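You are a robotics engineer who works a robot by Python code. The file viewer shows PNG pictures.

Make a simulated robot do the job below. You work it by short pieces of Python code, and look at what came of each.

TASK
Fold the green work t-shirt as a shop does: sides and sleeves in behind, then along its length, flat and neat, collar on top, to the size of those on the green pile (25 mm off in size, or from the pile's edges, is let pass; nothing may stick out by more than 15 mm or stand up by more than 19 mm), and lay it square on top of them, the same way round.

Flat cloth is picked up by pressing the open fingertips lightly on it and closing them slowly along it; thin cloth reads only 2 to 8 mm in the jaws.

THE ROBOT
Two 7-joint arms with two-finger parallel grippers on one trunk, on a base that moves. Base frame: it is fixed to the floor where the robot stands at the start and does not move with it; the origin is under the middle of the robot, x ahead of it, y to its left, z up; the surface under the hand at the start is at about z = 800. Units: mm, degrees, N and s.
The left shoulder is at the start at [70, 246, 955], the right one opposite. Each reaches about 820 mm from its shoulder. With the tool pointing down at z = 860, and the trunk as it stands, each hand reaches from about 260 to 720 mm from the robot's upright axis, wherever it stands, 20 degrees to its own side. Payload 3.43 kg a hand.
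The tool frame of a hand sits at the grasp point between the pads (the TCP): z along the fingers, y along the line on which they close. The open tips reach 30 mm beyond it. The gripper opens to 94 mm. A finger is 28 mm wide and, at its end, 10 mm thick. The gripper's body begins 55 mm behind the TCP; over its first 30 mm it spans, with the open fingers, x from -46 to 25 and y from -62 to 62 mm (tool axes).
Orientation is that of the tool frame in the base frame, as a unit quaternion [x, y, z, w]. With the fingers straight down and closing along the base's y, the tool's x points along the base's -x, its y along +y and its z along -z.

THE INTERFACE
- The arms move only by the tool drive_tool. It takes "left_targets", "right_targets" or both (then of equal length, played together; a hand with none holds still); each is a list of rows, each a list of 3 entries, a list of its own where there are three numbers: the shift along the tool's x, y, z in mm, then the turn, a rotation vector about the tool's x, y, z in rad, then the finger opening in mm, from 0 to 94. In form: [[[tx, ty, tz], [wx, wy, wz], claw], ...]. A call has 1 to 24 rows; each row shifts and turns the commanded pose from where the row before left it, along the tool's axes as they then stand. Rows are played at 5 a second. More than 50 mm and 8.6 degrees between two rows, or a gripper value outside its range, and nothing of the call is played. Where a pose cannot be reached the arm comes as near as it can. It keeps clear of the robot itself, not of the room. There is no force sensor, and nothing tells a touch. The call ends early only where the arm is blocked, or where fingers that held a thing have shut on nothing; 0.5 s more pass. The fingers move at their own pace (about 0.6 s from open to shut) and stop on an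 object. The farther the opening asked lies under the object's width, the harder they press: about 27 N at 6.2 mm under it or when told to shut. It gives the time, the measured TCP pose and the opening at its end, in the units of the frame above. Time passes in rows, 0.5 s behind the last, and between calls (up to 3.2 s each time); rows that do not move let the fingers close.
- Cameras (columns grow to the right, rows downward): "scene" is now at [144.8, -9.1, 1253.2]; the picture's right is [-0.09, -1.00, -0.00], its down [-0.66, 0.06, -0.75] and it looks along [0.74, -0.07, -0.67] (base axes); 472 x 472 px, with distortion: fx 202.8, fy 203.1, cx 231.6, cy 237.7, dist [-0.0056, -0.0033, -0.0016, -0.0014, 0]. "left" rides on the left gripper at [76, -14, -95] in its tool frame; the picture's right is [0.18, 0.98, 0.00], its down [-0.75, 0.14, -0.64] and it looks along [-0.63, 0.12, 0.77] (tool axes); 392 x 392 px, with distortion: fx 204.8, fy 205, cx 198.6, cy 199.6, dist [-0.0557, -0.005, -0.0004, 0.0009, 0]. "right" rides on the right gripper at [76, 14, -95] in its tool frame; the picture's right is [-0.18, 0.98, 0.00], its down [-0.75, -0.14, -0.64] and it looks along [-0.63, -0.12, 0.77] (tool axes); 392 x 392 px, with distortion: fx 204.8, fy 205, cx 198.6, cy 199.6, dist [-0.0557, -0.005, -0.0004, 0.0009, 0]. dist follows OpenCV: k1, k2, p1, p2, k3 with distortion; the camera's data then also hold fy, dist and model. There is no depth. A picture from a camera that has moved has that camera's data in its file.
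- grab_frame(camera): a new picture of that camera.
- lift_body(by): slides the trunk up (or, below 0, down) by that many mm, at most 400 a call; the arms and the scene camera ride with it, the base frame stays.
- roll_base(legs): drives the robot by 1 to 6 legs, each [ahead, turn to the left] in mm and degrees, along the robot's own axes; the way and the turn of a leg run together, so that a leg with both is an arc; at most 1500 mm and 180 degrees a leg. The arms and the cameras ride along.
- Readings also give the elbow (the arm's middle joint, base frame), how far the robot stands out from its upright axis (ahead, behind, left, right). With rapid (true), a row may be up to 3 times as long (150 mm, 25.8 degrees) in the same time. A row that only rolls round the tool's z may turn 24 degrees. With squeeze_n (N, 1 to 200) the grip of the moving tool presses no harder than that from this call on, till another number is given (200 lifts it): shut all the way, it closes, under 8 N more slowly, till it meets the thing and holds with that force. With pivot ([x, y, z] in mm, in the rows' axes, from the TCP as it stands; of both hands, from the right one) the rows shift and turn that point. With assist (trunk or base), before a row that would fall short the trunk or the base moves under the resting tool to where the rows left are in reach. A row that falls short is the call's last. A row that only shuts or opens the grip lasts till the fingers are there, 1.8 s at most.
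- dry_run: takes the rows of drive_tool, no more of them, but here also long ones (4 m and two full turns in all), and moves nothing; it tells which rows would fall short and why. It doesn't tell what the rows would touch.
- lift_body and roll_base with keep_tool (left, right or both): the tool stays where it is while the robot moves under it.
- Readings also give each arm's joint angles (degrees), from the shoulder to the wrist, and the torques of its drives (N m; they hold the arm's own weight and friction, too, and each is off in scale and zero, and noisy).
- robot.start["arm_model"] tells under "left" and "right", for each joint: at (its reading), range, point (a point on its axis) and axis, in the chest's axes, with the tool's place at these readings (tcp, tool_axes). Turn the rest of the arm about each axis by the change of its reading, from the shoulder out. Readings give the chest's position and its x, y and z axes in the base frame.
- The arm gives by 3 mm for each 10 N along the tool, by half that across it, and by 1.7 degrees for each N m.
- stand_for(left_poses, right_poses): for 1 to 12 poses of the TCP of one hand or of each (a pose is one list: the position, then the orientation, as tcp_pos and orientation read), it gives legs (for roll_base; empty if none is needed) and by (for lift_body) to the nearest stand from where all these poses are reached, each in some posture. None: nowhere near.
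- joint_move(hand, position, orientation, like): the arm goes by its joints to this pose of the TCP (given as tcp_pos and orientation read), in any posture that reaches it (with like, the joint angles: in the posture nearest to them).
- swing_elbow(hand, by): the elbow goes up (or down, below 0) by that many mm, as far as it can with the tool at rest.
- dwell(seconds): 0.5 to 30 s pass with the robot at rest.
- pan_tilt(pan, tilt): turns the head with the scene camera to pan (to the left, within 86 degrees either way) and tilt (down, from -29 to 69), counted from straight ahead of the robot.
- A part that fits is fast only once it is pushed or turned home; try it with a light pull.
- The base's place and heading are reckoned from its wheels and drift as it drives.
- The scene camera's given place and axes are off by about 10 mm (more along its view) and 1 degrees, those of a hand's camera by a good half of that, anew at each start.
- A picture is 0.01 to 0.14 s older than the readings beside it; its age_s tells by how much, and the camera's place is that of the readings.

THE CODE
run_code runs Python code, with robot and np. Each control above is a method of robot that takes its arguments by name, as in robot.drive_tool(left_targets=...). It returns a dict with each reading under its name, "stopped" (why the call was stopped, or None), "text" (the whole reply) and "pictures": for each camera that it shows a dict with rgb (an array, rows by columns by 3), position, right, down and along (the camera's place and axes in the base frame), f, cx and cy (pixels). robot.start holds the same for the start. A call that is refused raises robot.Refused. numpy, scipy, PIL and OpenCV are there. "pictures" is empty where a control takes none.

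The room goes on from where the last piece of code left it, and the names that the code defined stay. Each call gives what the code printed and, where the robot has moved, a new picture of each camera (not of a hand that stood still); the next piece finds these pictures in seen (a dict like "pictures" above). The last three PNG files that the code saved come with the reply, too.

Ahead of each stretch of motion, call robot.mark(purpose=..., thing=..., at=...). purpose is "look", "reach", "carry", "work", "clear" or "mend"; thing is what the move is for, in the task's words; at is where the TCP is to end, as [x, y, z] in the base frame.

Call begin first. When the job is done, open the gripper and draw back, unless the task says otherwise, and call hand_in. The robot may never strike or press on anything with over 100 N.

Request:
begin()

```text
The code runs in /workdir/runs/start0.
time: 0.0
left_tcp_pos: [568.6, 146.3, 1128.0]
left_orientation: [0.001, 1.0, 0.001, 0.002]
left_width: 94.0
left_joint angles: [136.4, -4.3, 26.0, 21.2, 51.1, -156.7, 82.3]
left_joint torques: [15.92, 1.17, 0.24, -6.14, -0.13, -0.03, 0.01]
left_elbow: [288.0, 211.0, 1145.0]
right_tcp_pos: [381.5, -185.3, 1068.4]
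right_orientation: [-0.001, 1.0, 0.0, 0.0]
right_width: 94.0
right_joint angles: [150.7, 45.8, 70.2, 102.3, 6.0, -135.2, 106.3]
right_joint torques: [10.97, -2.81, 4.77, -5.89, 0.01, -0.09, 0.26]
right_elbow: [187.0, -434.0, 1144.0]
trunk travel left (down, up): [-535.0, 305.0]
robot x, y, heading: [1.8, -2.1, -0.3]
stands out: [620.0, 270.0, 310.0, 510.0]
chest position: [0.1, -0.1, 955.0]
chest axes: [[1.0, 0.0, -0.0001], [0.0, 1.0, 0.0001], [0.0001, -0.0001, 1.0]]
head pan, tilt: [-5.4, 41.8]
at 0 s; pictures: scene, right, left
```

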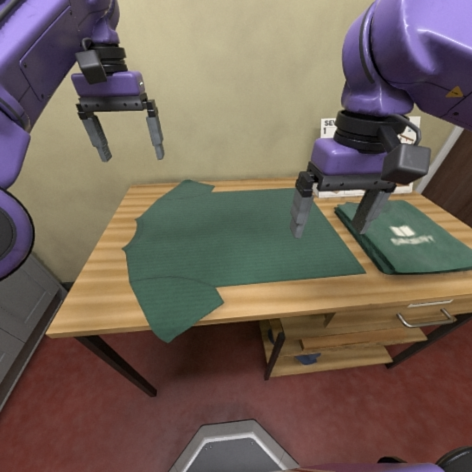

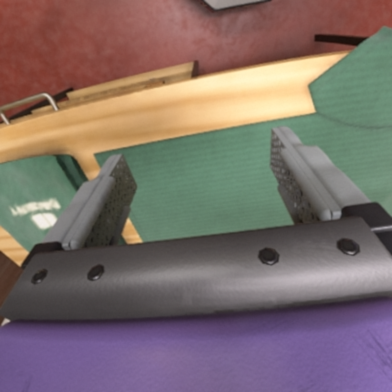

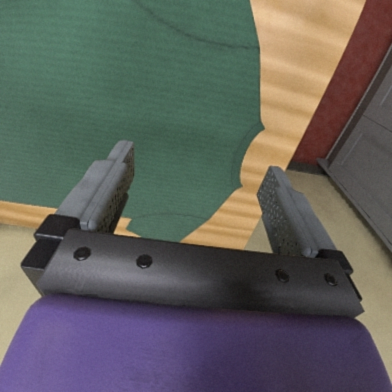

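```python
import numpy as np, cv2, os
from PIL import Image
print(robot.start.keys())
for k,v in robot.start['pictures'].items():
    print(k,{a:b for a,b in v.items() if a!='rgb'})
print(robot.start['arm_model'])
def up(img,name,s=2.5):
    Image.fromarray(cv2.resize(img,None,fx=s,fy=s,interpolation=cv2.INTER_CUBIC)).save(name)
up(robot.start['pictures']['scene']['rgb'],'s.png')
up(robot.start['pictures']['left']['rgb'],'l.png')
up(robot.start['pictures']['right']['rgb'],'r.png')
print(os.listdir('.'))
```

```text
dict_keys(['stopped', 'text', 'time', 'left_tcp_pos', 'left_orientation', 'left_width', 'left_joint angles', 'left_joint torques', 'left_elbow', 'right_tcp_pos', 'right_orientation', 'right_width', 'right_joint angles', 'right_joint torques', 'right_elbow', 'trunk travel left (down, up)', 'robot x, y, heading', 'stands out', 'chest position', 'chest axes', 'head pan, tilt', 'pictures', 'arm_model'])
scene {'position': array([ 144.8,   -9.1, 1253.2]), 'right': array([-9.460e-02, -9.955e-01, -1.000e-04]), 'down': array([-0.6635,  0.0631, -0.7455]), 'along': array([ 0.7422, -0.0705, -0.6665]), 'f': 202.8, 'cx': 231.6, 'cy': 237.7, 'fy': 203.1, 'dist': array([-0.0056, -0.0033, -0.0016, -0.0014,  0.    ]), 'model': 'radial', 'age_s': 0.051}
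right {'position': array([ 305.6, -171.8, 1163.3]), 'right': array([1.818e-01, 9.833e-01, 1.000e-04]), 'down': array([ 0.7541, -0.1395,  0.6417]), 'along': array([ 0.6311, -0.1166, -0.7669]), 'f': 204.8, 'cx': 198.6, 'cy': 199.6, 'fy': 205.0, 'dist': array([-0.0557, -0.005 , -0.0004,  0.0009,  0.    ]), 'model': 'radial', 'age_s': 0.025}
left {'position': array([ 493.1,  132. , 1222.1]), 'right': array([-1.838e-01,  9.830e-01,  2.000e-04]), 'down': array([0.7522, 0.1405, 0.6438]), 'along': array([ 0.6329,  0.1184, -0.7653]), 'f': 204.8, 'cx': 198.6, 'cy': 199.6, 'fy': 205.0, 'dist': array([-0.0557, -0.005 , -0.0004,  0.0009,  0.    ]), 'model': 'radial', 'age_s': 0.028}
{'left': {'at': [136.44, -4.33, 26.02, 21.22, 51.12, -156.71, 82.25], 'range': [[-66.0, 170.0], [-23.0, 147.0], [-147.0, 147.0], [2.0, 144.0], [-164.0, 164.0], [-164.0, 164.0], [-172.0, 172.0]], 'point': [[69.9, 177.1, 0.1], [69.9, 246.4, 0.1], [129.5, 239.8, 62.8], [287.4, 211.5, 190.2], [370.3, 198.3, 263.0], [567.7, 146.3, 363.3], [567.9, 146.4, 308.3]], 'axis': [[0.0, -1.0, 0.0001], [-0.7248, 0.0001, 0.689], [-0.687, 0.0755, -0.7227], [0.3646, 0.8961, -0.2531], [-0.8679, 0.2287, -0.4409], [-0.8596, -0.1162, 0.4975], [-0.003, -0.0009, 1.0]], 'slides': [False, False, False, False, False, False, False], 'tcp': [568.3, 146.5, 173.3], 'tool_axes': [[-1.0, 0.0011, -0.003], [0.0011, 1.0, 0.0009], [0.003, 0.0009, -1.0]]}, 'right': {'at': [150.71, 45.77, 70.18, 102.31, 6.04, -135.21, 106.28], 'range': [[-66.0, 170.0], [-23.0, 147.0], [-147.0, 147.0], [2.0, 144.0], [-164.0, 164.0], [-164.0, 164.0], [-172.0, 172.0]], 'point': [[69.9, -177.0, 0.1], [69.9, -246.2, 0.1], [99.5, -308.4, 52.9], [187.2, -434.2, 188.8], [258.7, -365.8, 239.4], [381.1, -185.3, 303.7], [381.1, -185.2, 248.7]], 'axis': [[0.0, -1.0, 0.0001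], [0.8722, 0.0, -0.4891], [0.3412, -0.7165, 0.6085], [-0.7018, 0.2365, 0.672], [0.5383, 0.7939, 0.2827], [0.831, 0.2444, -0.4996], [0.0005, 0.0006, -1.0]], 'slides': [False, False, False, False, False, False, False], 'tcp': [381.2, -185.2, 113.7], 'tool_axes': [[-1.0, -0.0017, -0.0005], [-0.0017, 1.0, 0.0006], [0.0005, 0.0006, -1.0]]}}
['now.json', '.link', 'r.png', '.new', '.mark', 's.png', '.shown', 'l.png', 'printed.txt', 'pics']
at 0 s; pictures: s.png, l.png, r.png
```

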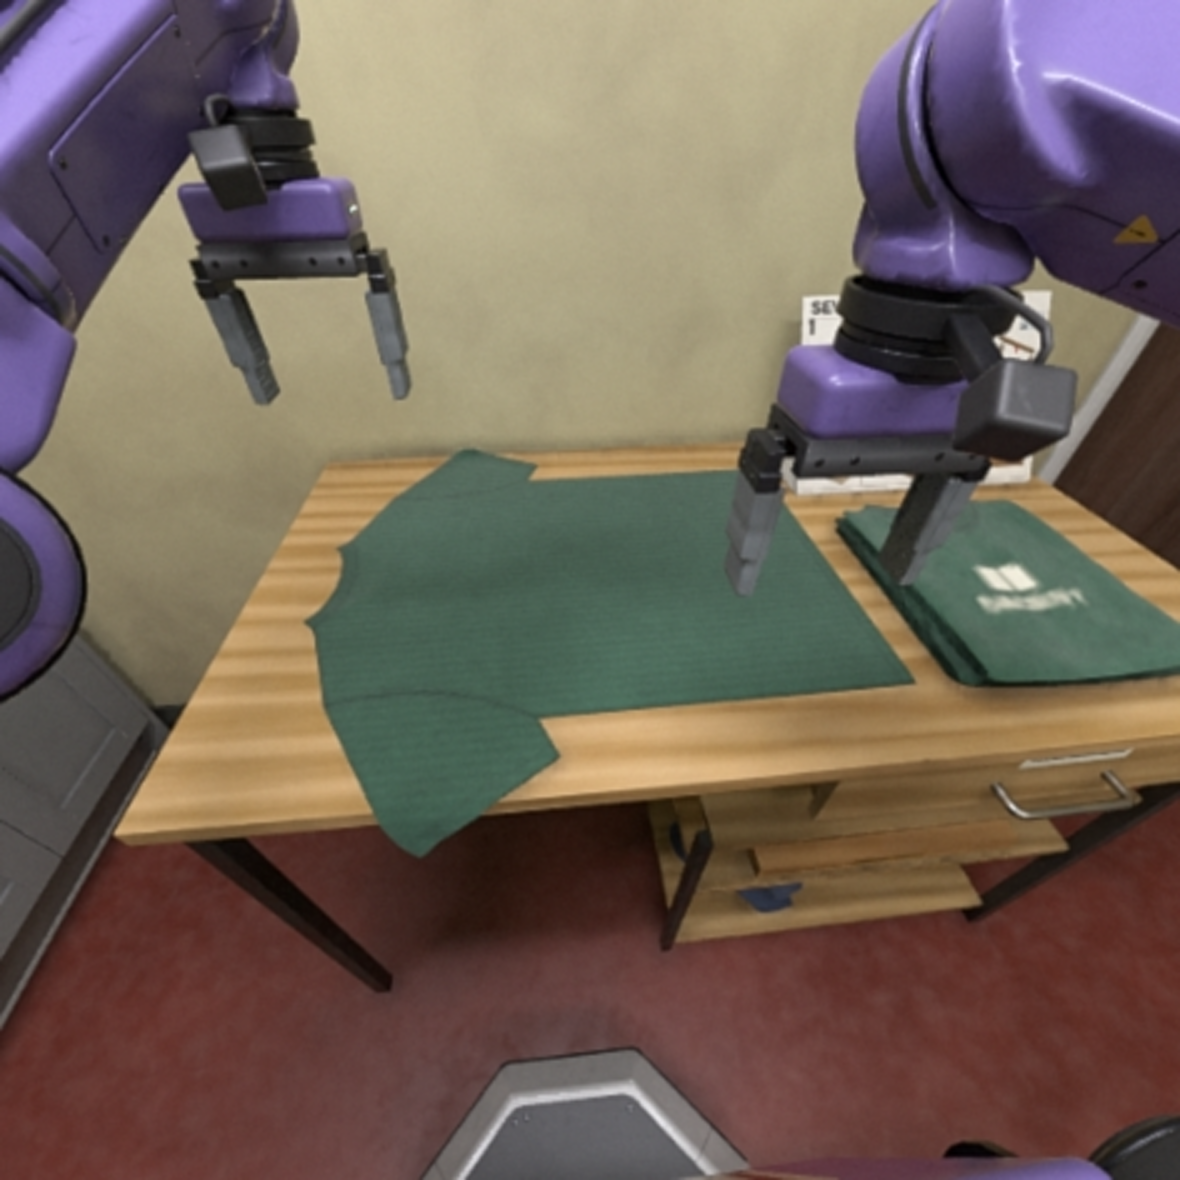

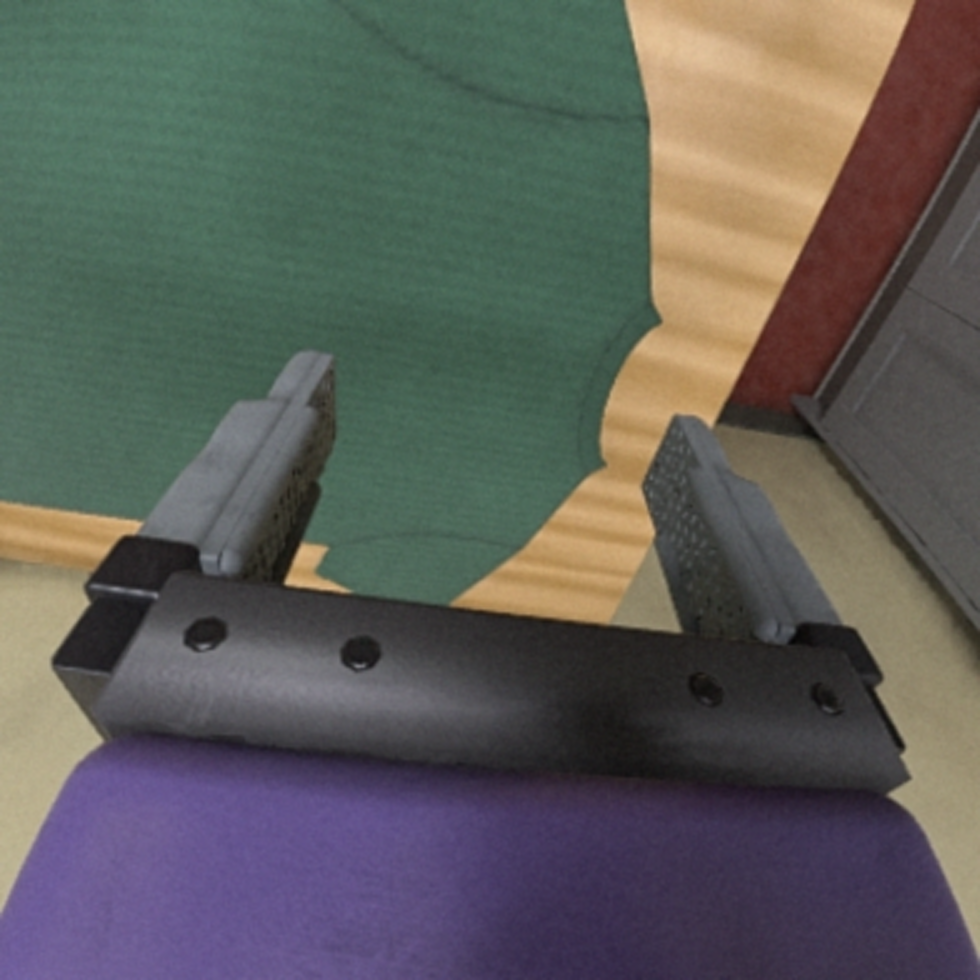

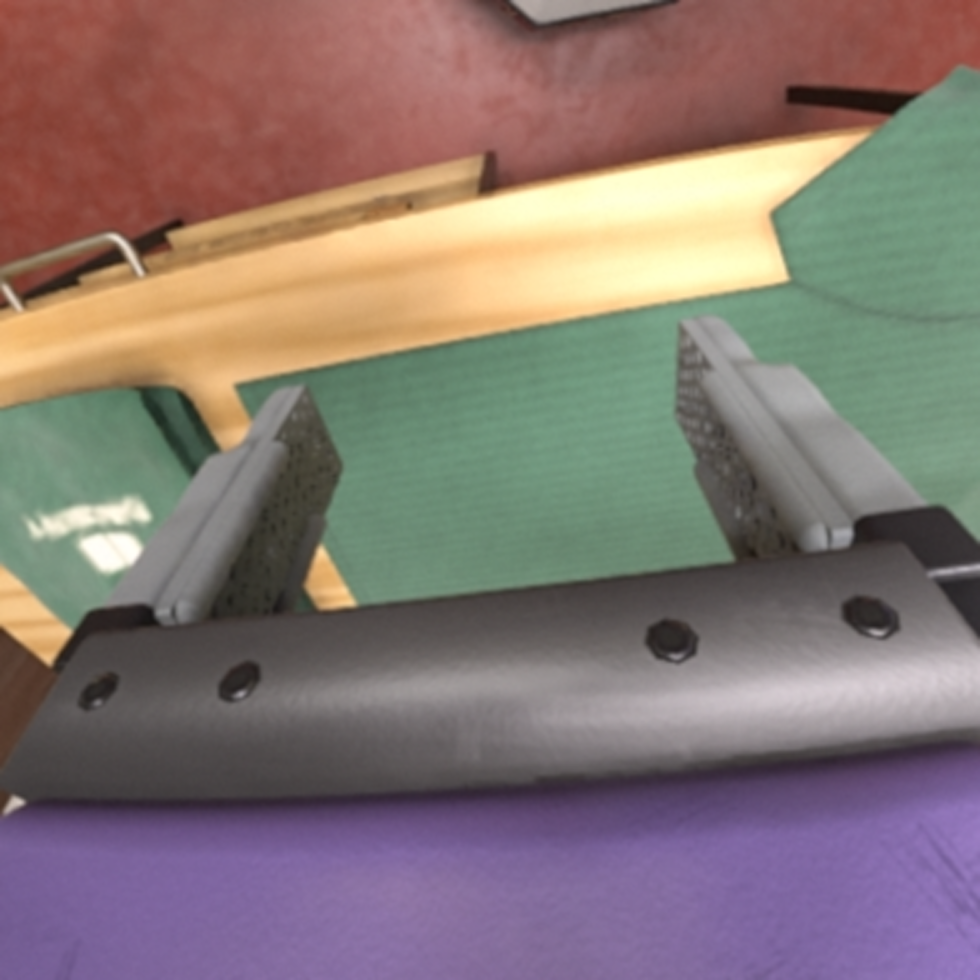

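```python
def Kof(p): return np.array([[p['f'],0,p['cx']],[0,p['fy'],p['cy']],[0,0,1.]])
def Rof(p): return np.array([p['right'],p['down'],p['along']])
def proj(p,P):
    P=np.asarray(P,float); sh=P.shape[:-1]
    c=(P.reshape(-1,3)-p['position'])@Rof(p).T
    z=np.maximum(c[:,2],1e-6); x=c[:,0]/z; y=c[:,1]/z
    k1,k2,p1,p2,k3=p['dist']; r2=x*x+y*y
    g=1+k1*r2+k2*r2*r2+k3*r2**3
    xd=x*g+2*p1*x*y+p2*(r2+2*x*x); yd=y*g+p1*(r2+2*y*y)+2*p2*x*y
    uv=np.stack([p['f']*xd+p['cx'],p['fy']*yd+p['cy']],1)
    uv[(c[:,2]<=1)|(r2>3.3)]=-1000
    return uv.reshape(sh+(2,))
def ray(p,uv):
    n=cv2.undistortPointsIter(np.array(uv,float).reshape(-1,1,2),Kof(p),np.array(p['dist'],float),None,None,(3,50,1e-9)).reshape(-1,2)
    d=np.c_[n,np.ones(len(n))]@Rof(p)
    return d/np.linalg.norm(d,axis=1)[:,None]
def onz(p,uv,z):
    d=ray(p,uv); t=(z-p['position'][2])/d[:,2]
    return p['position']+d*t[:,None]
def tri(obs):
    A=np.zeros((3,3));b=np.zeros(3)
    for p,uv in obs:
        d=ray(p,[uv])[0]; M=np.eye(3)-np.outer(d,d); A+=M; b+=M@p['position']
    X=np.linalg.solve(A,b)
    return X,[np.round(proj(p,X)-uv,1) for p,uv in obs]
def ortho(p,z,name=None,xr=(200,1100),yr=(-800,550),s=1.0,grid=50,gain=1.0):
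    xs=np.arange(xr[1],xr[0],-1/s); ys=np.arange(yr[1],yr[0],-1/s)
    X,Y=np.meshgrid(xs,ys,indexing='ij')
    uv=proj(p,np.stack([X,Y,np.full_like(X,z)],-1)).astype(np.float32)
    im=cv2.remap(p['rgb'],uv[...,0],uv[...,1],cv2.INTER_CUBIC)
    im=np.clip(im.astype(float)*gain,0,255).astype(np.uint8)
    if grid:
        ov=im.copy()
        for x in range(int(np.ceil(xr[0]/grid)*grid),int(xr[1])+1,grid):
            r=int(round((xr[1]-x)*s)); cv2.line(ov,(0,r),(im.shape[1],r),(255,255,255),1)
        for y in range(int(np.ceil(yr[0]/grid)*grid),int(yr[1])+1,grid):
            c=int(round((yr[1]-y)*s)); cv2.line(ov,(c,0),(c,im.shape[0]),(255,255,255),1)
        im=cv2.addWeighted(im,0.8,ov,0.2,0)
        for x in range(int(np.ceil(xr[0]/grid)*grid),int(xr[1])+1,grid):
            cv2.putText(im,str(x),(2,int((xr[1]-x)*s)-2),0,0.4,(255,255,0),1)
        for y in range(int(np.ceil(yr[0]/grid)*grid),int(yr[1])+1,grid):
            cv2.putText(im,str(y),(int((yr[1]-y)*s)+1,12),0,0.4,(255,255,0),1)
    if name: Image.fromarray(im).save(name)
    return im
S0=robot.start['pictures']
ortho(S0['scene'],800,'s.png');ortho(S0['left'],800,'l.png');ortho(S0['right'],800,'r.png')
sc=S0['scene'];L=S0['left'];R=S0['right']
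f=lambda u,v:(np.array([u,v])+.5)/2.5-.5
print(tri([(sc,f(913,682)),(R,f(234,384))]))
print(tri([(sc,f(541,718)),(R,f(790,281))]))
print(tri([(sc,f(559,757)),(R,f(772,214))]))
print(tri([(sc,f(306,622)),(L,f(661,322))]))
print(tri([(sc,f(339,548)),(L,f(606,466))]))
print(tri([(sc,f(529,481)),(L,f(328,546))]))
```

```text
(array([ 431.21084706, -376.52063963,  848.53255738]), [array([0.9, 0.2]), array([1.3, 0.3])])
(array([4.39990127e+02, 5.40429779e-02, 8.23532915e+02]), [array([0.6, 1. ]), array([1.1, 1.5])])
(array([397.54494478, -15.32157207, 819.78959843]), [array([0.8, 1.1]), array([1.2, 1.6])])
(array([623.51814304, 291.30905459, 806.6673806 ]), [array([-1. ,  0.1]), array([-1.5,  0.1])])
(array([770.93874078, 288.78638103, 811.49179783]), [array([-1.5,  0.2]), array([-2.1,  0.1])])
(array([954.69078982,   8.99084886, 799.56434187]), [array([-1.,  1.]), array([-1.9,  1.1])])
at 0 s; pictures: s.png, l.png, r.png
```

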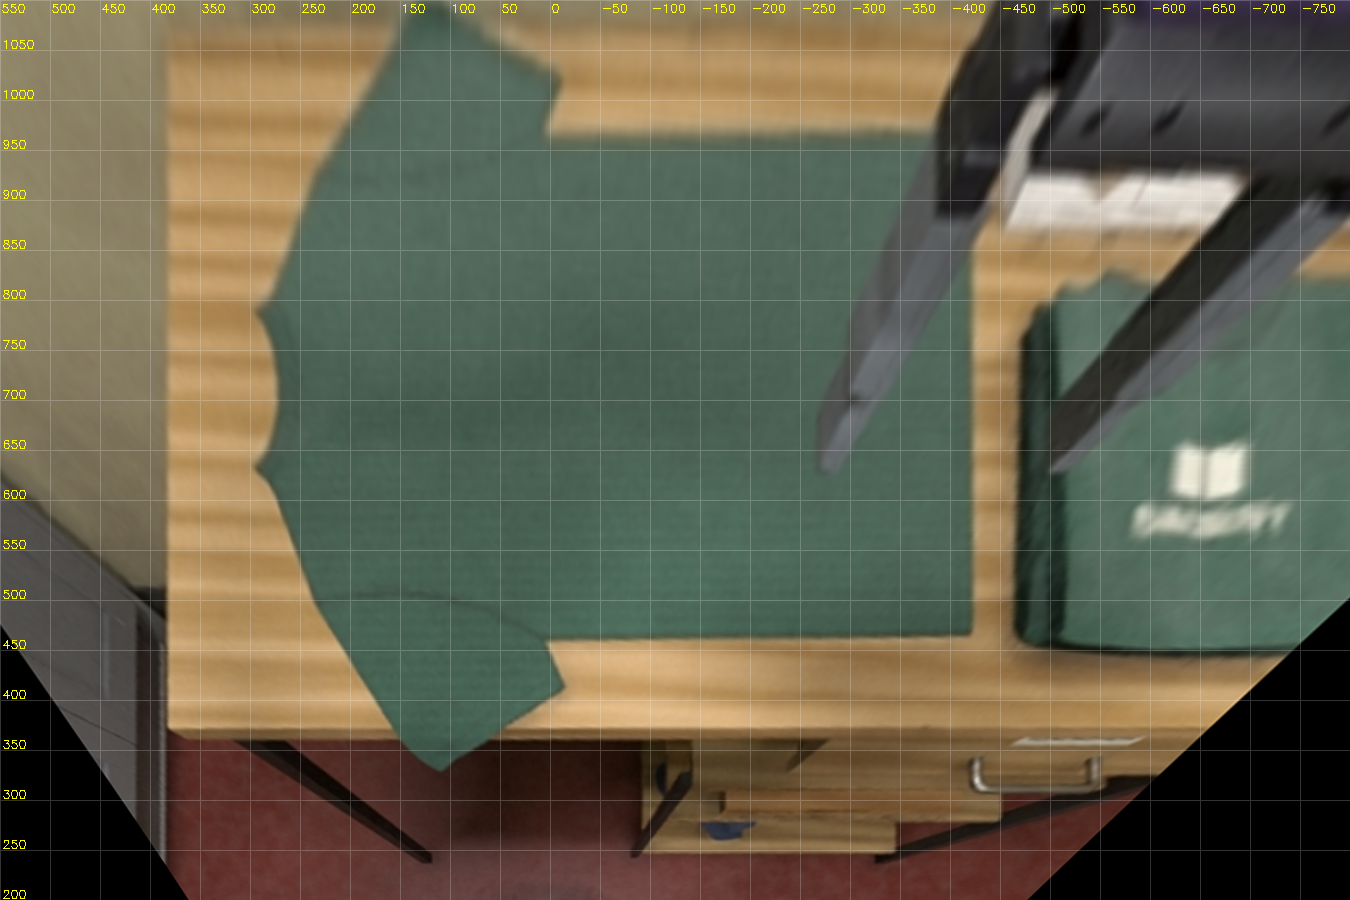

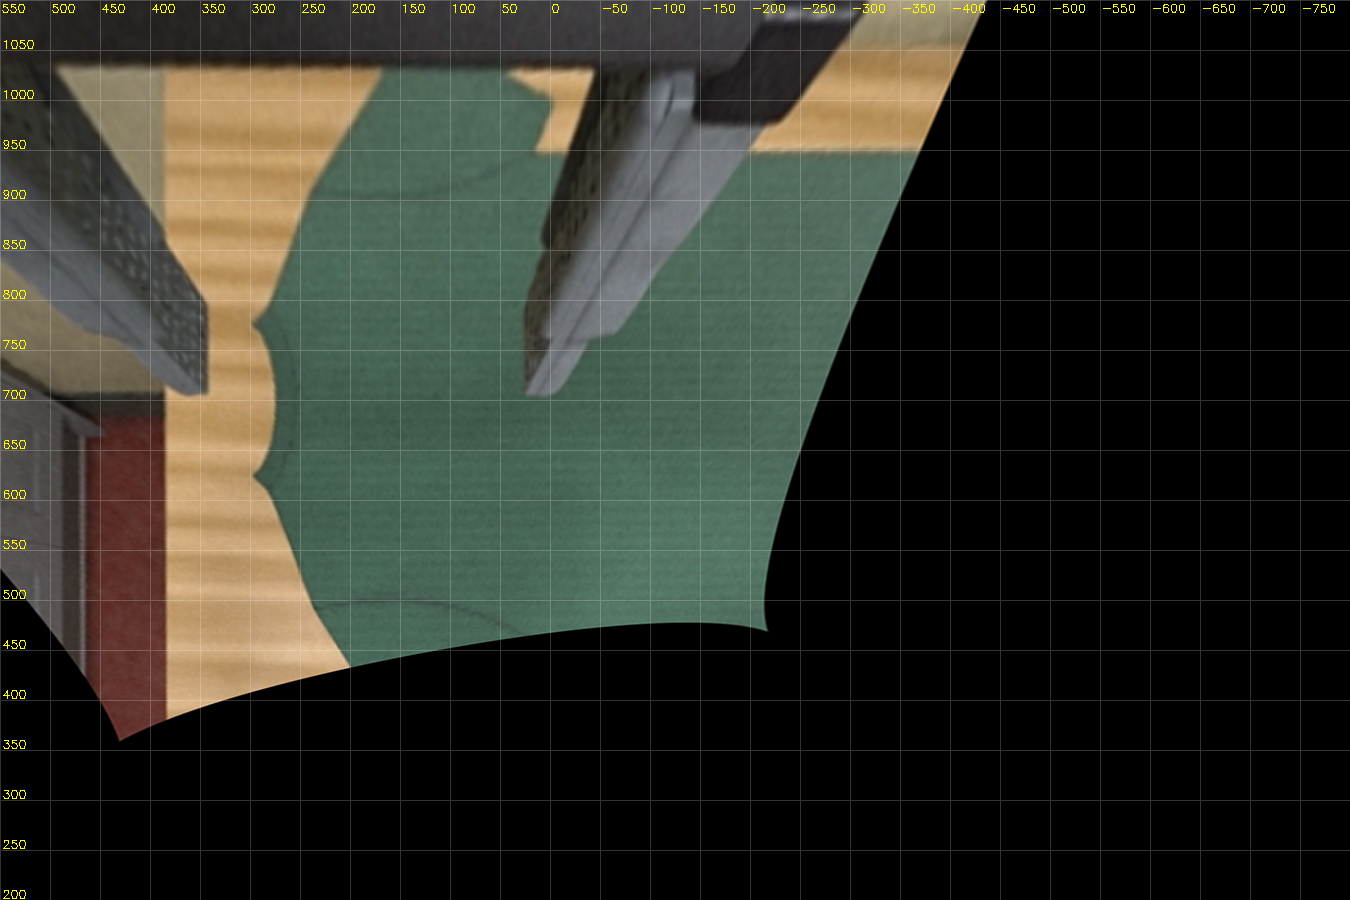

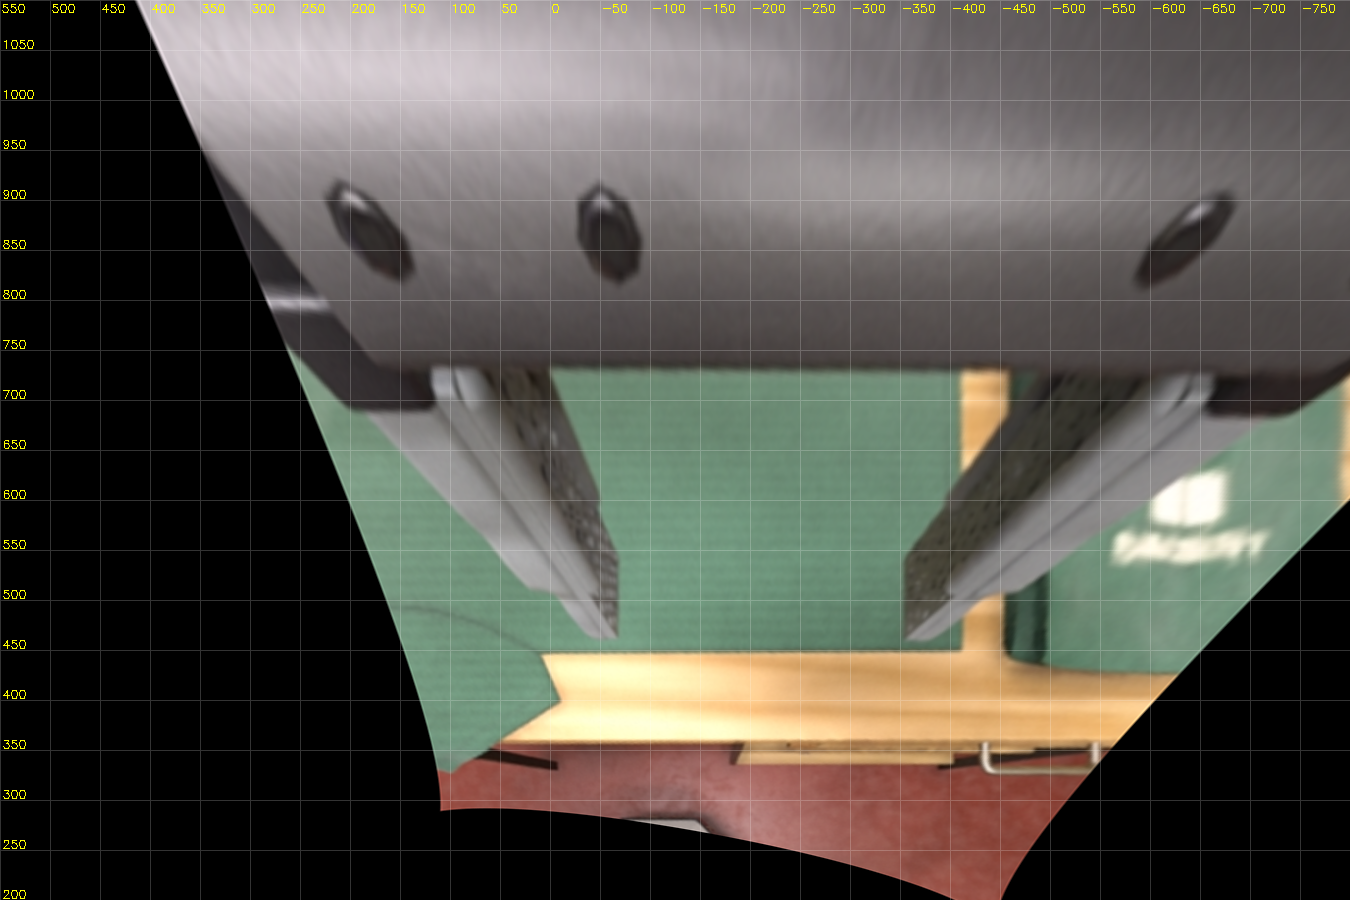

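```python
robot.mark(purpose="look",thing="green pile",at=[381.5,-185.3,1068.4])
r=robot.pan_tilt(pan=-38,tilt=42)
print(r['text'])
g=robot.grab_frame(camera='scene'); S1=g['pictures']['scene']
print({a:b for a,b in S1.items() if a!='rgb'})
up(S1['rgb'],'s.png')
ortho(S1,835,'o.png',xr=(250,1100),yr=(-1000,0),s=1.2)
```

```text
time: 1.4
left_tcp_pos: [568.6, 146.3, 1128.0]
left_orientation: [0.001, 1.0, 0.001, 0.002]
left_width: 94.0
left_joint angles: [136.4, -4.3, 26.0, 21.2, 51.1, -156.7, 82.3]
left_joint torques: [15.36, 1.34, -0.42, -5.96, -0.2, 0.01, -0.05]
left_elbow: [288.0, 211.0, 1145.0]
right_tcp_pos: [381.5, -185.4, 1068.4]
right_orientation: [-0.001, 1.0, 0.0, 0.0]
right_width: 94.0
right_joint angles: [150.7, 45.8, 70.2, 102.3, 6.0, -135.2, 106.3]
right_joint torques: [10.7, -2.71, 4.51, -5.86, 0.02, -0.08, 0.22]
right_elbow: [187.0, -434.0, 1144.0]
trunk travel left (down, up): [-535.0, 305.0]
robot x, y, heading: [1.8, -2.1, -0.3]
stands out: [620.0, 270.0, 310.0, 510.0]
chest position: [0.1, -0.1, 955.0]
chest axes: [[1.0, 0.0, -0.0001], [0.0, 1.0, 0.0001], [0.0001, -0.0001, 1.0]]
head pan, tilt: [-37.9, 41.9]
{'position': array([ 125. ,  -58.4, 1252.9]), 'right': array([-0.6148, -0.7887,  0.    ]), 'down': array([-0.527 ,  0.4108, -0.744 ]), 'along': array([ 0.5868, -0.4574, -0.6682]), 'f': 202.8, 'cx': 231.6, 'cy': 237.7, 'fy': 203.1, 'dist': array([-0.0056, -0.0033, -0.0016, -0.0014,  0.    ]), 'model': 'radial', 'age_s': 0.03}
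at 1 s; pictures: scene, s.png, o.png
```

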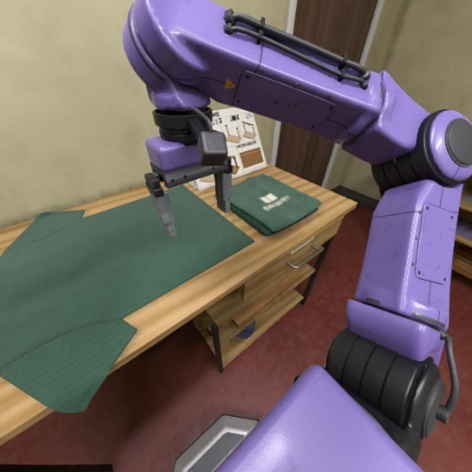

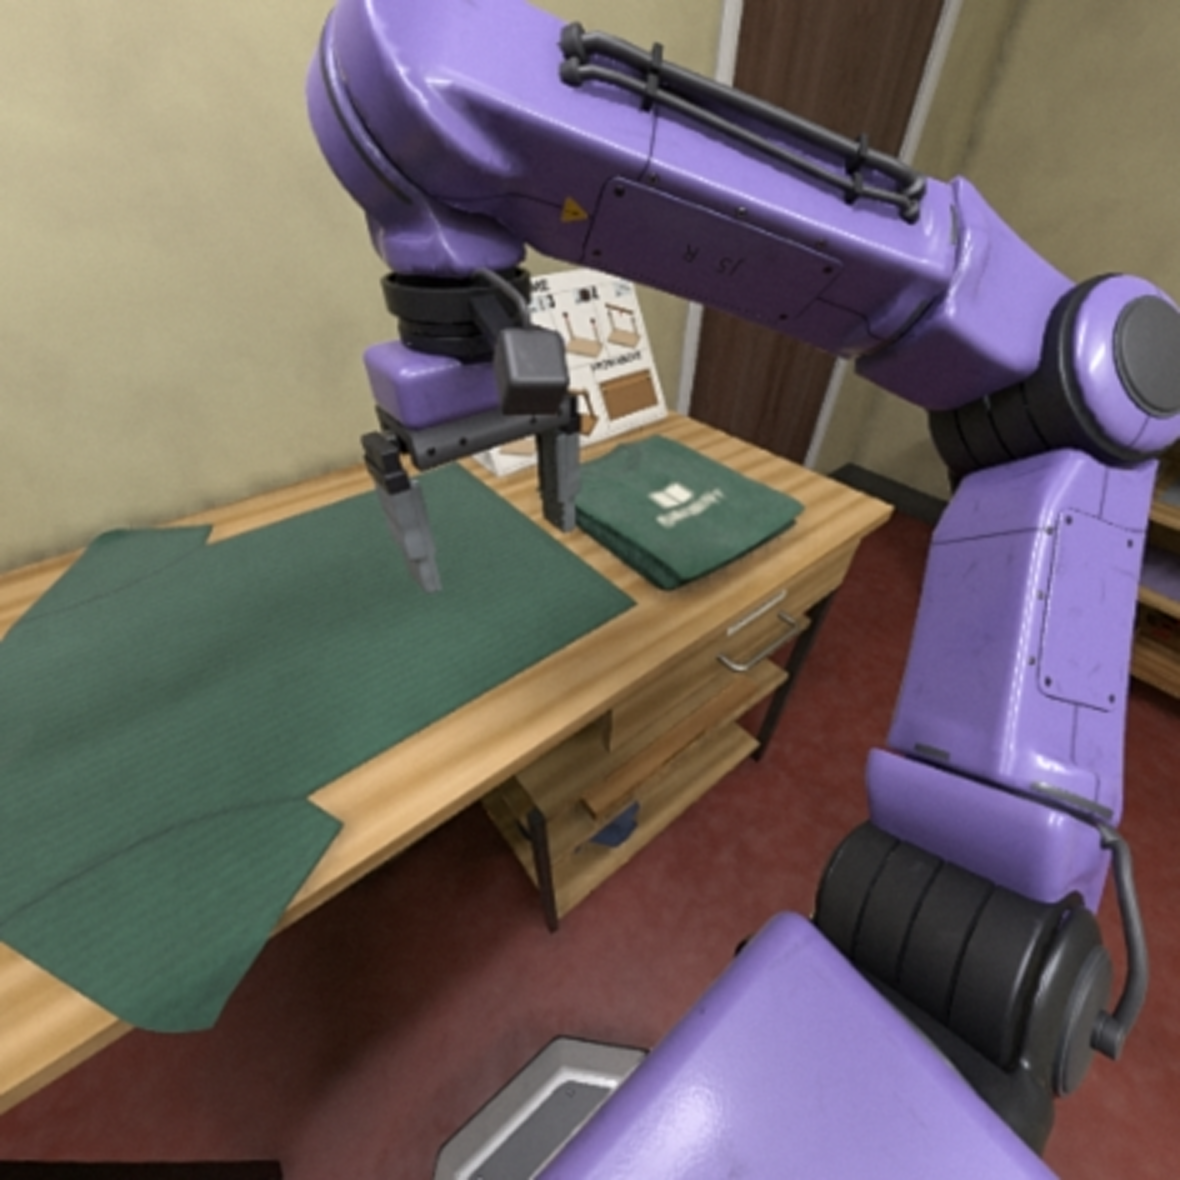

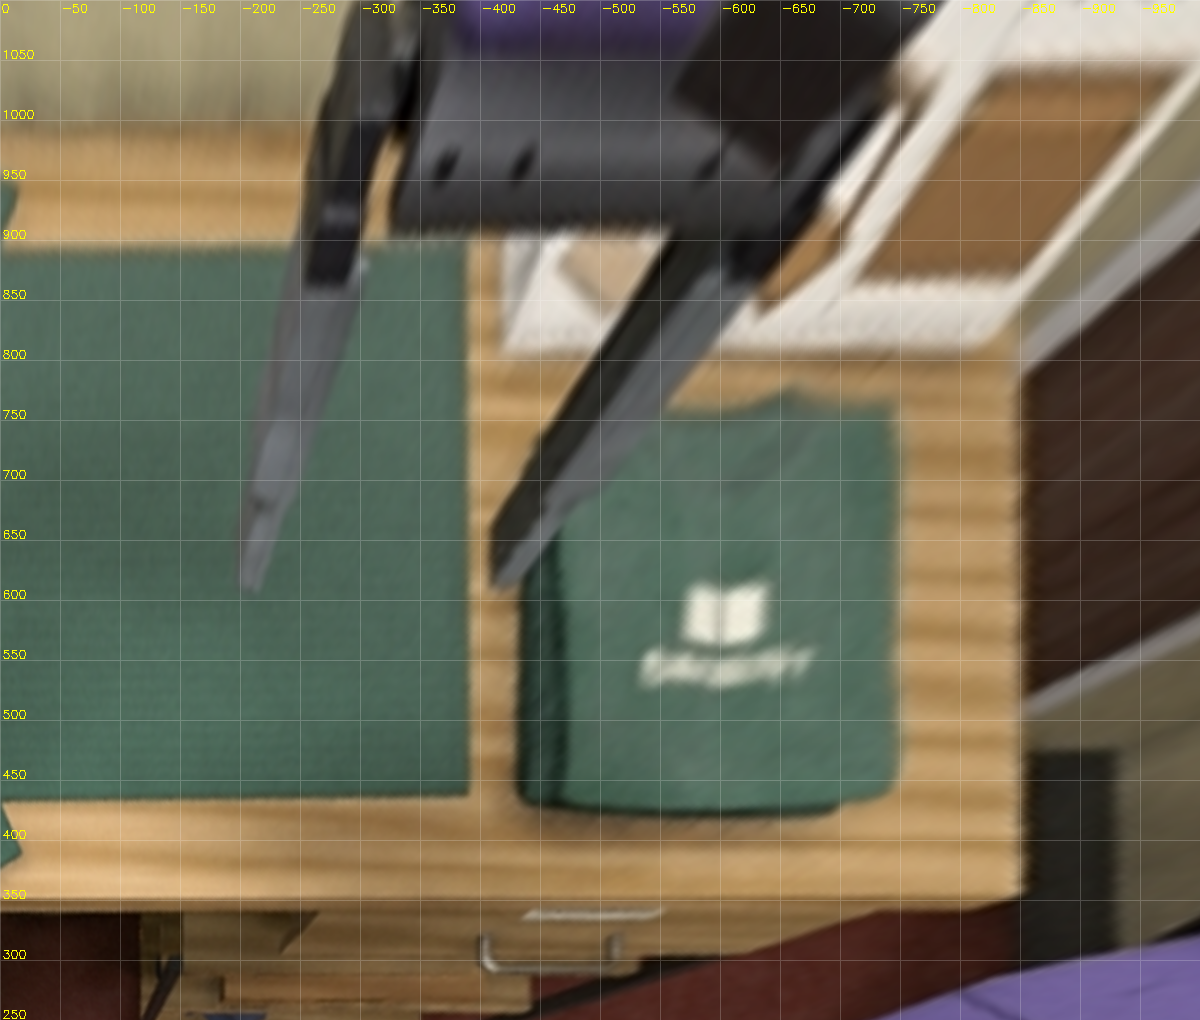

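```python
print('legs on floor S0',onz(sc,[f(387,991),f(666,949),f(972,921)],0).round())
print('legs on floor S1',onz(S1,[f(554,930),f(760,760)],0).round())
print('left leg foot',tri([(sc,f(388,991)),(R,f(788,95))]))
print('base corner R',tri([(sc,f(637,1048)),(R,f(535,25))]), tri([(sc,f(637,1048)),(S1,f(648,1050))]))
print('base corner L',tri([(sc,f(503,1063)),(R,f(677,1))]), tri([(sc,f(503,1063)),(S1,f(556,1037))]))
for z in (150,200,250,300): print(z,onz(sc,[f(637,1048),f(503,1063),f(745,1165),f(425,1175)],z).round().tolist())
print('shelf', tri([(sc,f(675,943)),(S1,f(558,920))]))
print('handle', tri([(sc,f(1020,815)),(R,f(118,237))]))
from scipy.spatial.transform import Rotation as Rot
from scipy.optimize import least_squares
AM=robot.start['arm_model']
def fk(h,q,all_=False):
    m=AM[h]; Rm=np.eye(3); t=np.zeros(3); pts=[]
    for i in range(7):
        p=np.array(m['point'][i]); a=np.array(m['axis'][i]); a=a/np.linalg.norm(a)
        pts.append(Rm@p+t)
        Ri=Rot.from_rotvec(a*np.radians(q[i]-m['at'][i])).as_matrix()
        t=t+Rm@(p-Ri@p); Rm=Rm@Ri
    P=Rm@np.array(m['tcp'])+t; A=Rm@np.array(m['tool_axes']).T
    return (P,A,pts) if all_ else (P,A)
for h in ('left','right'):
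    q=list(AM[h]['at']); q[3]=2
    P,A,pts=fk(h,q,True); print(h,np.linalg.norm(pts[5]-pts[1]))
    P,A,pts=fk(h,np.zeros(7),True); print(P.round(),A.round(2),np.round(pts))
```

```text
legs on floor S0 [[ 401.  350.    0.]
 [ 418. -217.    0.]
 [ 400. -891.    0.]]
legs on floor S1 [[ 414. -215.    0.]
 [ 393. -890.    0.]]
left leg foot (array([393.87798638, 337.70373864,  42.74184756]), [array([-0.2, -0.5]), array([-0.3, -0.4])])
base corner R (array([ 243.50956014, -107.03050402,  242.91942046]), [array([0.4, 0.3]), array([0.4, 0.4])]) (array([ 108.6430231 ,   20.18890926, 1702.9217121 ]), [array([-1254.5, -1418.9]), array([-1258.9, -1419.7])])
base corner L (array([246.71534393,  94.18752758, 219.67864652]), [array([0.7, 0.8]), array([0.8, 0.8])]) (array([ 100.46778848,  -42.97583174, 1572.29674414]), [array([-1200.9, -1424.9]), array([-1222.1, -1414.5])])
150 [[254.0, -115.0, 150.0], [256.0, 104.0, 150.0], [108.0, -249.0, 150.0], [143.0, 214.0, 150.0]]
200 [[249.0, -110.0, 200.0], [251.0, 99.0, 200.0], [110.0, -238.0, 200.0], [143.0, 204.0, 200.0]]
250 [[244.0, -105.0, 250.0], [246.0, 94.0, 250.0], [112.0, -227.0, 250.0], [144.0, 194.0, 250.0]]
300 [[239.0, -100.0, 300.0], [241.0, 88.0, 300.0], [113.0, -216.0, 300.0], [144.0, 184.0, 300.0]]
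shelf (array([ 403.10391854, -219.79841353,   96.12712585]), [array([-0. ,  0.5]), array([-0.1, -0.5])])
handle (array([ 335.12355915, -483.44040051,  738.08790956]), [array([-0.7, -0.1]), array([-0.8, -0.1])])
left 624.903150290864
[  70.  246. -814.] [[-1. -0.  0.]
 [-0.  1. -0.]
 [-0. -0. -1.]] [[  70.  177.    0.]
 [  70.  246.    0.]
 [  70.  246.  -87.]
 [  40.  246. -289.]
 [  70.  246. -396.]
 [  70.  246. -624.]
 [  70.  246. -679.]]
right 624.9454595456496
[  70. -246. -814.] [[-1.  0.  0.]
 [ 0.  1. -0.]
 [-0. -0. -1.]] [[  70. -177.    0.]
 [  70. -246.    0.]
 [  70. -246.  -87.]
 [  40. -246. -289.]
 [  70. -246. -397.]
 [  70. -246. -624.]
 [  70. -246. -679.]]
at 1 s; pictures: none, as the robot has not moved
```

```python
def Rz(a): return Rot.from_euler('z',a,degrees=True).as_matrix()
def Ry(a): return Rot.from_euler('y',a,degrees=True).as_matrix()
def Rx(a): return Rot.from_euler('x',a,degrees=True).as_matrix()
D0=np.diag([-1.,1,-1])
def down(yaw): return Rz(yaw)@D0
def ik(h,P,A,base=(0,0,0),cz=955,q0=None,tries=1):
    Rb=Rz(base[2]); Pc=Rb.T@(np.array(P,float)-np.array([base[0],base[1],cz])); Ac=Rb.T@A
    rg=np.array(AM[h]['range']); q0=np.array(AM[h]['at'] if q0 is None else q0,float); best=None
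    rs=np.random.RandomState(0)
    for t in range(tries):
        qs=np.clip(q0 if t==0 else q0+rs.randn(7)*40,rg[:,0]+1.1,rg[:,1]-1.1)
        def res(q):
            p,a=fk(h,q); return np.r_[p-Pc,200*Rot.from_matrix(a@Ac.T).as_rotvec(),0.01*(q-q0)]
        s=least_squares(res,qs,bounds=(rg[:,0]+1,rg[:,1]-1),max_nfev=60)
        e=np.linalg.norm(s.fun[:6])
        if best is None or e<best[0]: best=(e,s.x)
        if e<1: break
    e,q=best; el=Rb@fk(h,q,True)[2][3]+np.array([base[0],base[1],cz])
    return round(e,1),q.round(),el.round()
for cz in (955,1055,1155,1255):
    print(cz)
    for h,P,yaw in (('left',(390,120,830),-90),('left',(300,120,850),-90),('left',(230,120,860),-90),('left',(570,120,840),-90),('right',(475,-395,830),90),('right',(315,-395,850),90)):
        print('  ',h,P,ik(h,P,down(yaw),cz=cz,tries=3))
def quat(A): return Rot.from_matrix(A).as_quat()
def pose(h,r): return np.array(r[h+'_tcp_pos'],float),Rot.from_quat(r[h+'_orientation']).as_matrix()
def rows_from(P,A,way):
    rows=[]
    for Pn,An,w in way:
        Pn=np.array(Pn,float)
        rows.append([(A.T@(Pn-P)).round(3).tolist(),Rot.from_matrix(A.T@An).as_rotvec().round(5).tolist(),float(w)])
        P,A=Pn,An
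    return rows
ST=r
d=robot.dry_run(left_targets=rows_from(*pose('left',ST),[((390,120,830),down(-90),60),((300,120,850),down(-90),60),((230,120,860),down(-90),60)]),right_targets=rows_from(*pose('right',ST),[((475,-395,830),down(90),60),((385,-395,850),down(90),60),((315,-395,860),down(90),60)]))
print(d['text'])
```

```text
955
   left (390, 120, 830) (np.float64(0.0), array([118.,  45.,  73., 123., -41., -99.,  14.]), array([ 271.,  432., 1054.]))
   left (300, 120, 850) (np.float64(0.0), array([ 122.,   50.,   79.,  139.,  -34., -102.,   27.]), array([ 247.,  451., 1061.]))
   left (230, 120, 860) (np.float64(25.1), array([169.,  31.,  50., 143., -10., -75.,  -0.]), array([ 138.,  376., 1206.]))
   left (570, 120, 840) (np.float64(0.0), array([121.,  22.,  56.,  79., -29., -93., -18.]), array([ 316.,  332., 1085.]))
   right (475, -395, 830) (np.float64(0.0), array([ 118.,   75.,   69.,  103.,  -44., -115.,  -25.]), array([ 164., -519.,  992.]))
   right (315, -395, 850) (np.float64(0.0), array([ 151.,  109.,   53.,  134.,  -13., -163.,   16.]), array([  50., -527.,  882.]))
1055
   left (390, 120, 830) (np.float64(0.0), array([112.,  42.,  62., 124., -59., -84.,  11.]), array([ 290.,  422., 1129.]))
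   left (300, 120, 850) (np.float64(0.0), array([113.,  48.,  67., 142., -59., -89.,  26.]), array([ 272.,  443., 1127.]))
   left (230, 120, 860) (np.float64(39.0), array([169.,  -3.,  38., 143.,   3., -40., -35.]), array([ 148.,  211., 1333.]))
   left (570, 120, 840) (np.float64(0.0), array([112.,  22.,  54.,  80., -41., -81., -20.]), array([ 334.,  332., 1141.]))
   right (475, -395, 830) (np.float64(0.0), array([112.,  75.,  59., 104., -58., -95., -34.]), array([ 168., -519., 1079.]))
   right (315, -395, 850) (np.float64(0.1), array([ 150.,  123.,   38.,  137.,  -48., -148.,   -5.]), array([  19., -499.,  920.]))
1155
   left (390, 120, 830) (np.float64(0.0), array([104.,  35.,  52., 119., -76., -68.,  10.]), array([ 316.,  395., 1198.]))
   left (300, 120, 850) (np.float64(0.0), array([107.,  39.,  50., 137., -82., -72.,  26.]), array([ 304.,  411., 1208.]))
   left (230, 120, 860) (np.float64(21.5), array([123.,  19.,  41., 143., -80., -52.,  34.]), array([ 317.,  322., 1288.]))
   left (570, 120, 840) (np.float64(0.0), array([102.,  18.,  49.,  75., -47., -69., -25.]), array([ 350.,  313., 1195.]))
   right (475, -395, 830) (np.float64(0.0), array([101.,  70.,  54.,  99., -68., -76., -41.]), array([ 193., -510., 1162.]))
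   right (315, -395, 850) (np.float64(0.0), array([ 127.,  113.,   36.,  132.,  -81., -104.,  -31.]), array([   5., -519., 1076.]))
1255
   left (390, 120, 830) (np.float64(0.0), array([ 90.,  30.,  49., 108., -89., -60.,   9.]), array([ 332.,  371., 1235.]))
   left (300, 120, 850) (np.float64(0.0), array([  95.,   31.,   43.,  126., -100.,  -61.,   29.]), array([ 330.,  376., 1255.]))
   left (230, 120, 860) (np.float64(0.0), array([  90.,   32.,   43.,  137., -108.,  -70.,   44.]), array([ 325.,  384., 1234.]))
   left (570, 120, 840) (np.float64(0.0), array([ 91.,  10.,  42.,  63., -48., -58., -32.]), array([ 359.,  278., 1238.]))
   right (475, -395, 830) (np.float64(0.0), array([ 88.,  61.,  53.,  88., -74., -60., -47.]), array([ 230., -488., 1231.]))
   right (315, -395, 850) (np.float64(0.0), array([111.,  93.,  29., 122., -96., -68., -35.]), array([  76., -536., 1230.]))
left hand would fall short: row 3 (row 3: joint 4 at its end (1 is at the shoulder); short by 40.0 mm and 0.0 degrees; the last pose is in reach with the trunk moved by -100.0 mm; with assist the robot looks for a place from which the rows are in reach)
at 1 s; pictures: scene
```

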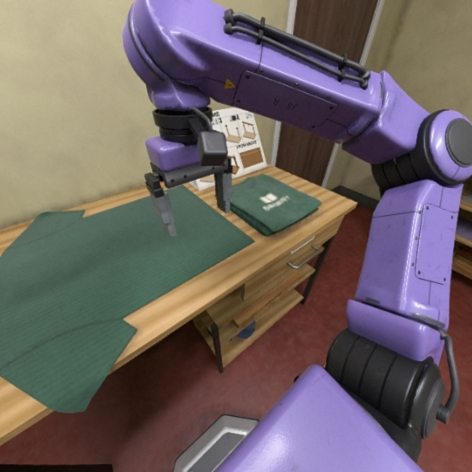

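```python
robot.mark(purpose="reach",thing="green work t-shirt",at=[568.6,146.3,1128.0])
r=robot.lift_body(by=295,keep_tool="both")
print(r['text'])
r=robot.pan_tilt(pan=-10,tilt=56); ST=r
S2=robot.grab_frame(camera='scene')['pictures']['scene']
print({a:b for a,b in S2.items() if a!='rgb'})
up(S2['rgb'],'s.png')
ortho(S2,800,'o.png',xr=(250,1150),yr=(-900,450),s=1.0);
```

```text
time: 6.2
left_tcp_pos: [569.1, 146.3, 1127.0]
left_orientation: [0.001, 1.0, 0.001, 0.001]
left_width: 94.0
left_joint angles: [140.2, 1.0, 17.5, 81.3, 6.2, -71.8, 39.5]
left_joint torques: [15.06, 0.57, 1.11, -6.79, -0.18, 0.04, -0.04]
left_elbow: [277.0, 243.0, 1453.0]
right_tcp_pos: [381.7, -185.5, 1067.7]
right_orientation: [-0.001, 1.0, 0.0, 0.0]
right_width: 94.0
right_joint angles: [115.3, 59.1, 65.7, 130.5, -52.7, -96.0, 96.9]
right_joint torques: [11.52, -2.16, 5.76, -1.75, -0.07, 0.0, 0.22]
right_elbow: [231.0, -481.0, 1311.0]
trunk travel left (down, up): [-830.0, 10.0]
robot x, y, heading: [1.8, -2.1, -0.3]
stands out: [630.0, 270.0, 310.0, 550.0]
chest position: [0.2, -0.1, 1248.7]
chest axes: [[1.0, 0.0, -0.0001], [0.0, 1.0, 0.0001], [0.0001, -0.0001, 1.0]]
head pan, tilt: [-37.9, 41.9]
{'position': array([ 128.5,  -14. , 1525. ]), 'right': array([-1.748e-01, -9.846e-01, -1.000e-04]), 'down': array([-0.8165,  0.145 , -0.5588]), 'along': array([ 0.5502, -0.0976, -0.8293]), 'f': 202.8, 'cx': 231.6, 'cy': 237.7, 'fy': 203.1, 'dist': array([-0.0056, -0.0033, -0.0016, -0.0014,  0.    ]), 'model': 'radial', 'age_s': 0.026}
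at 7 s; pictures: scene, s.png, o.png
```

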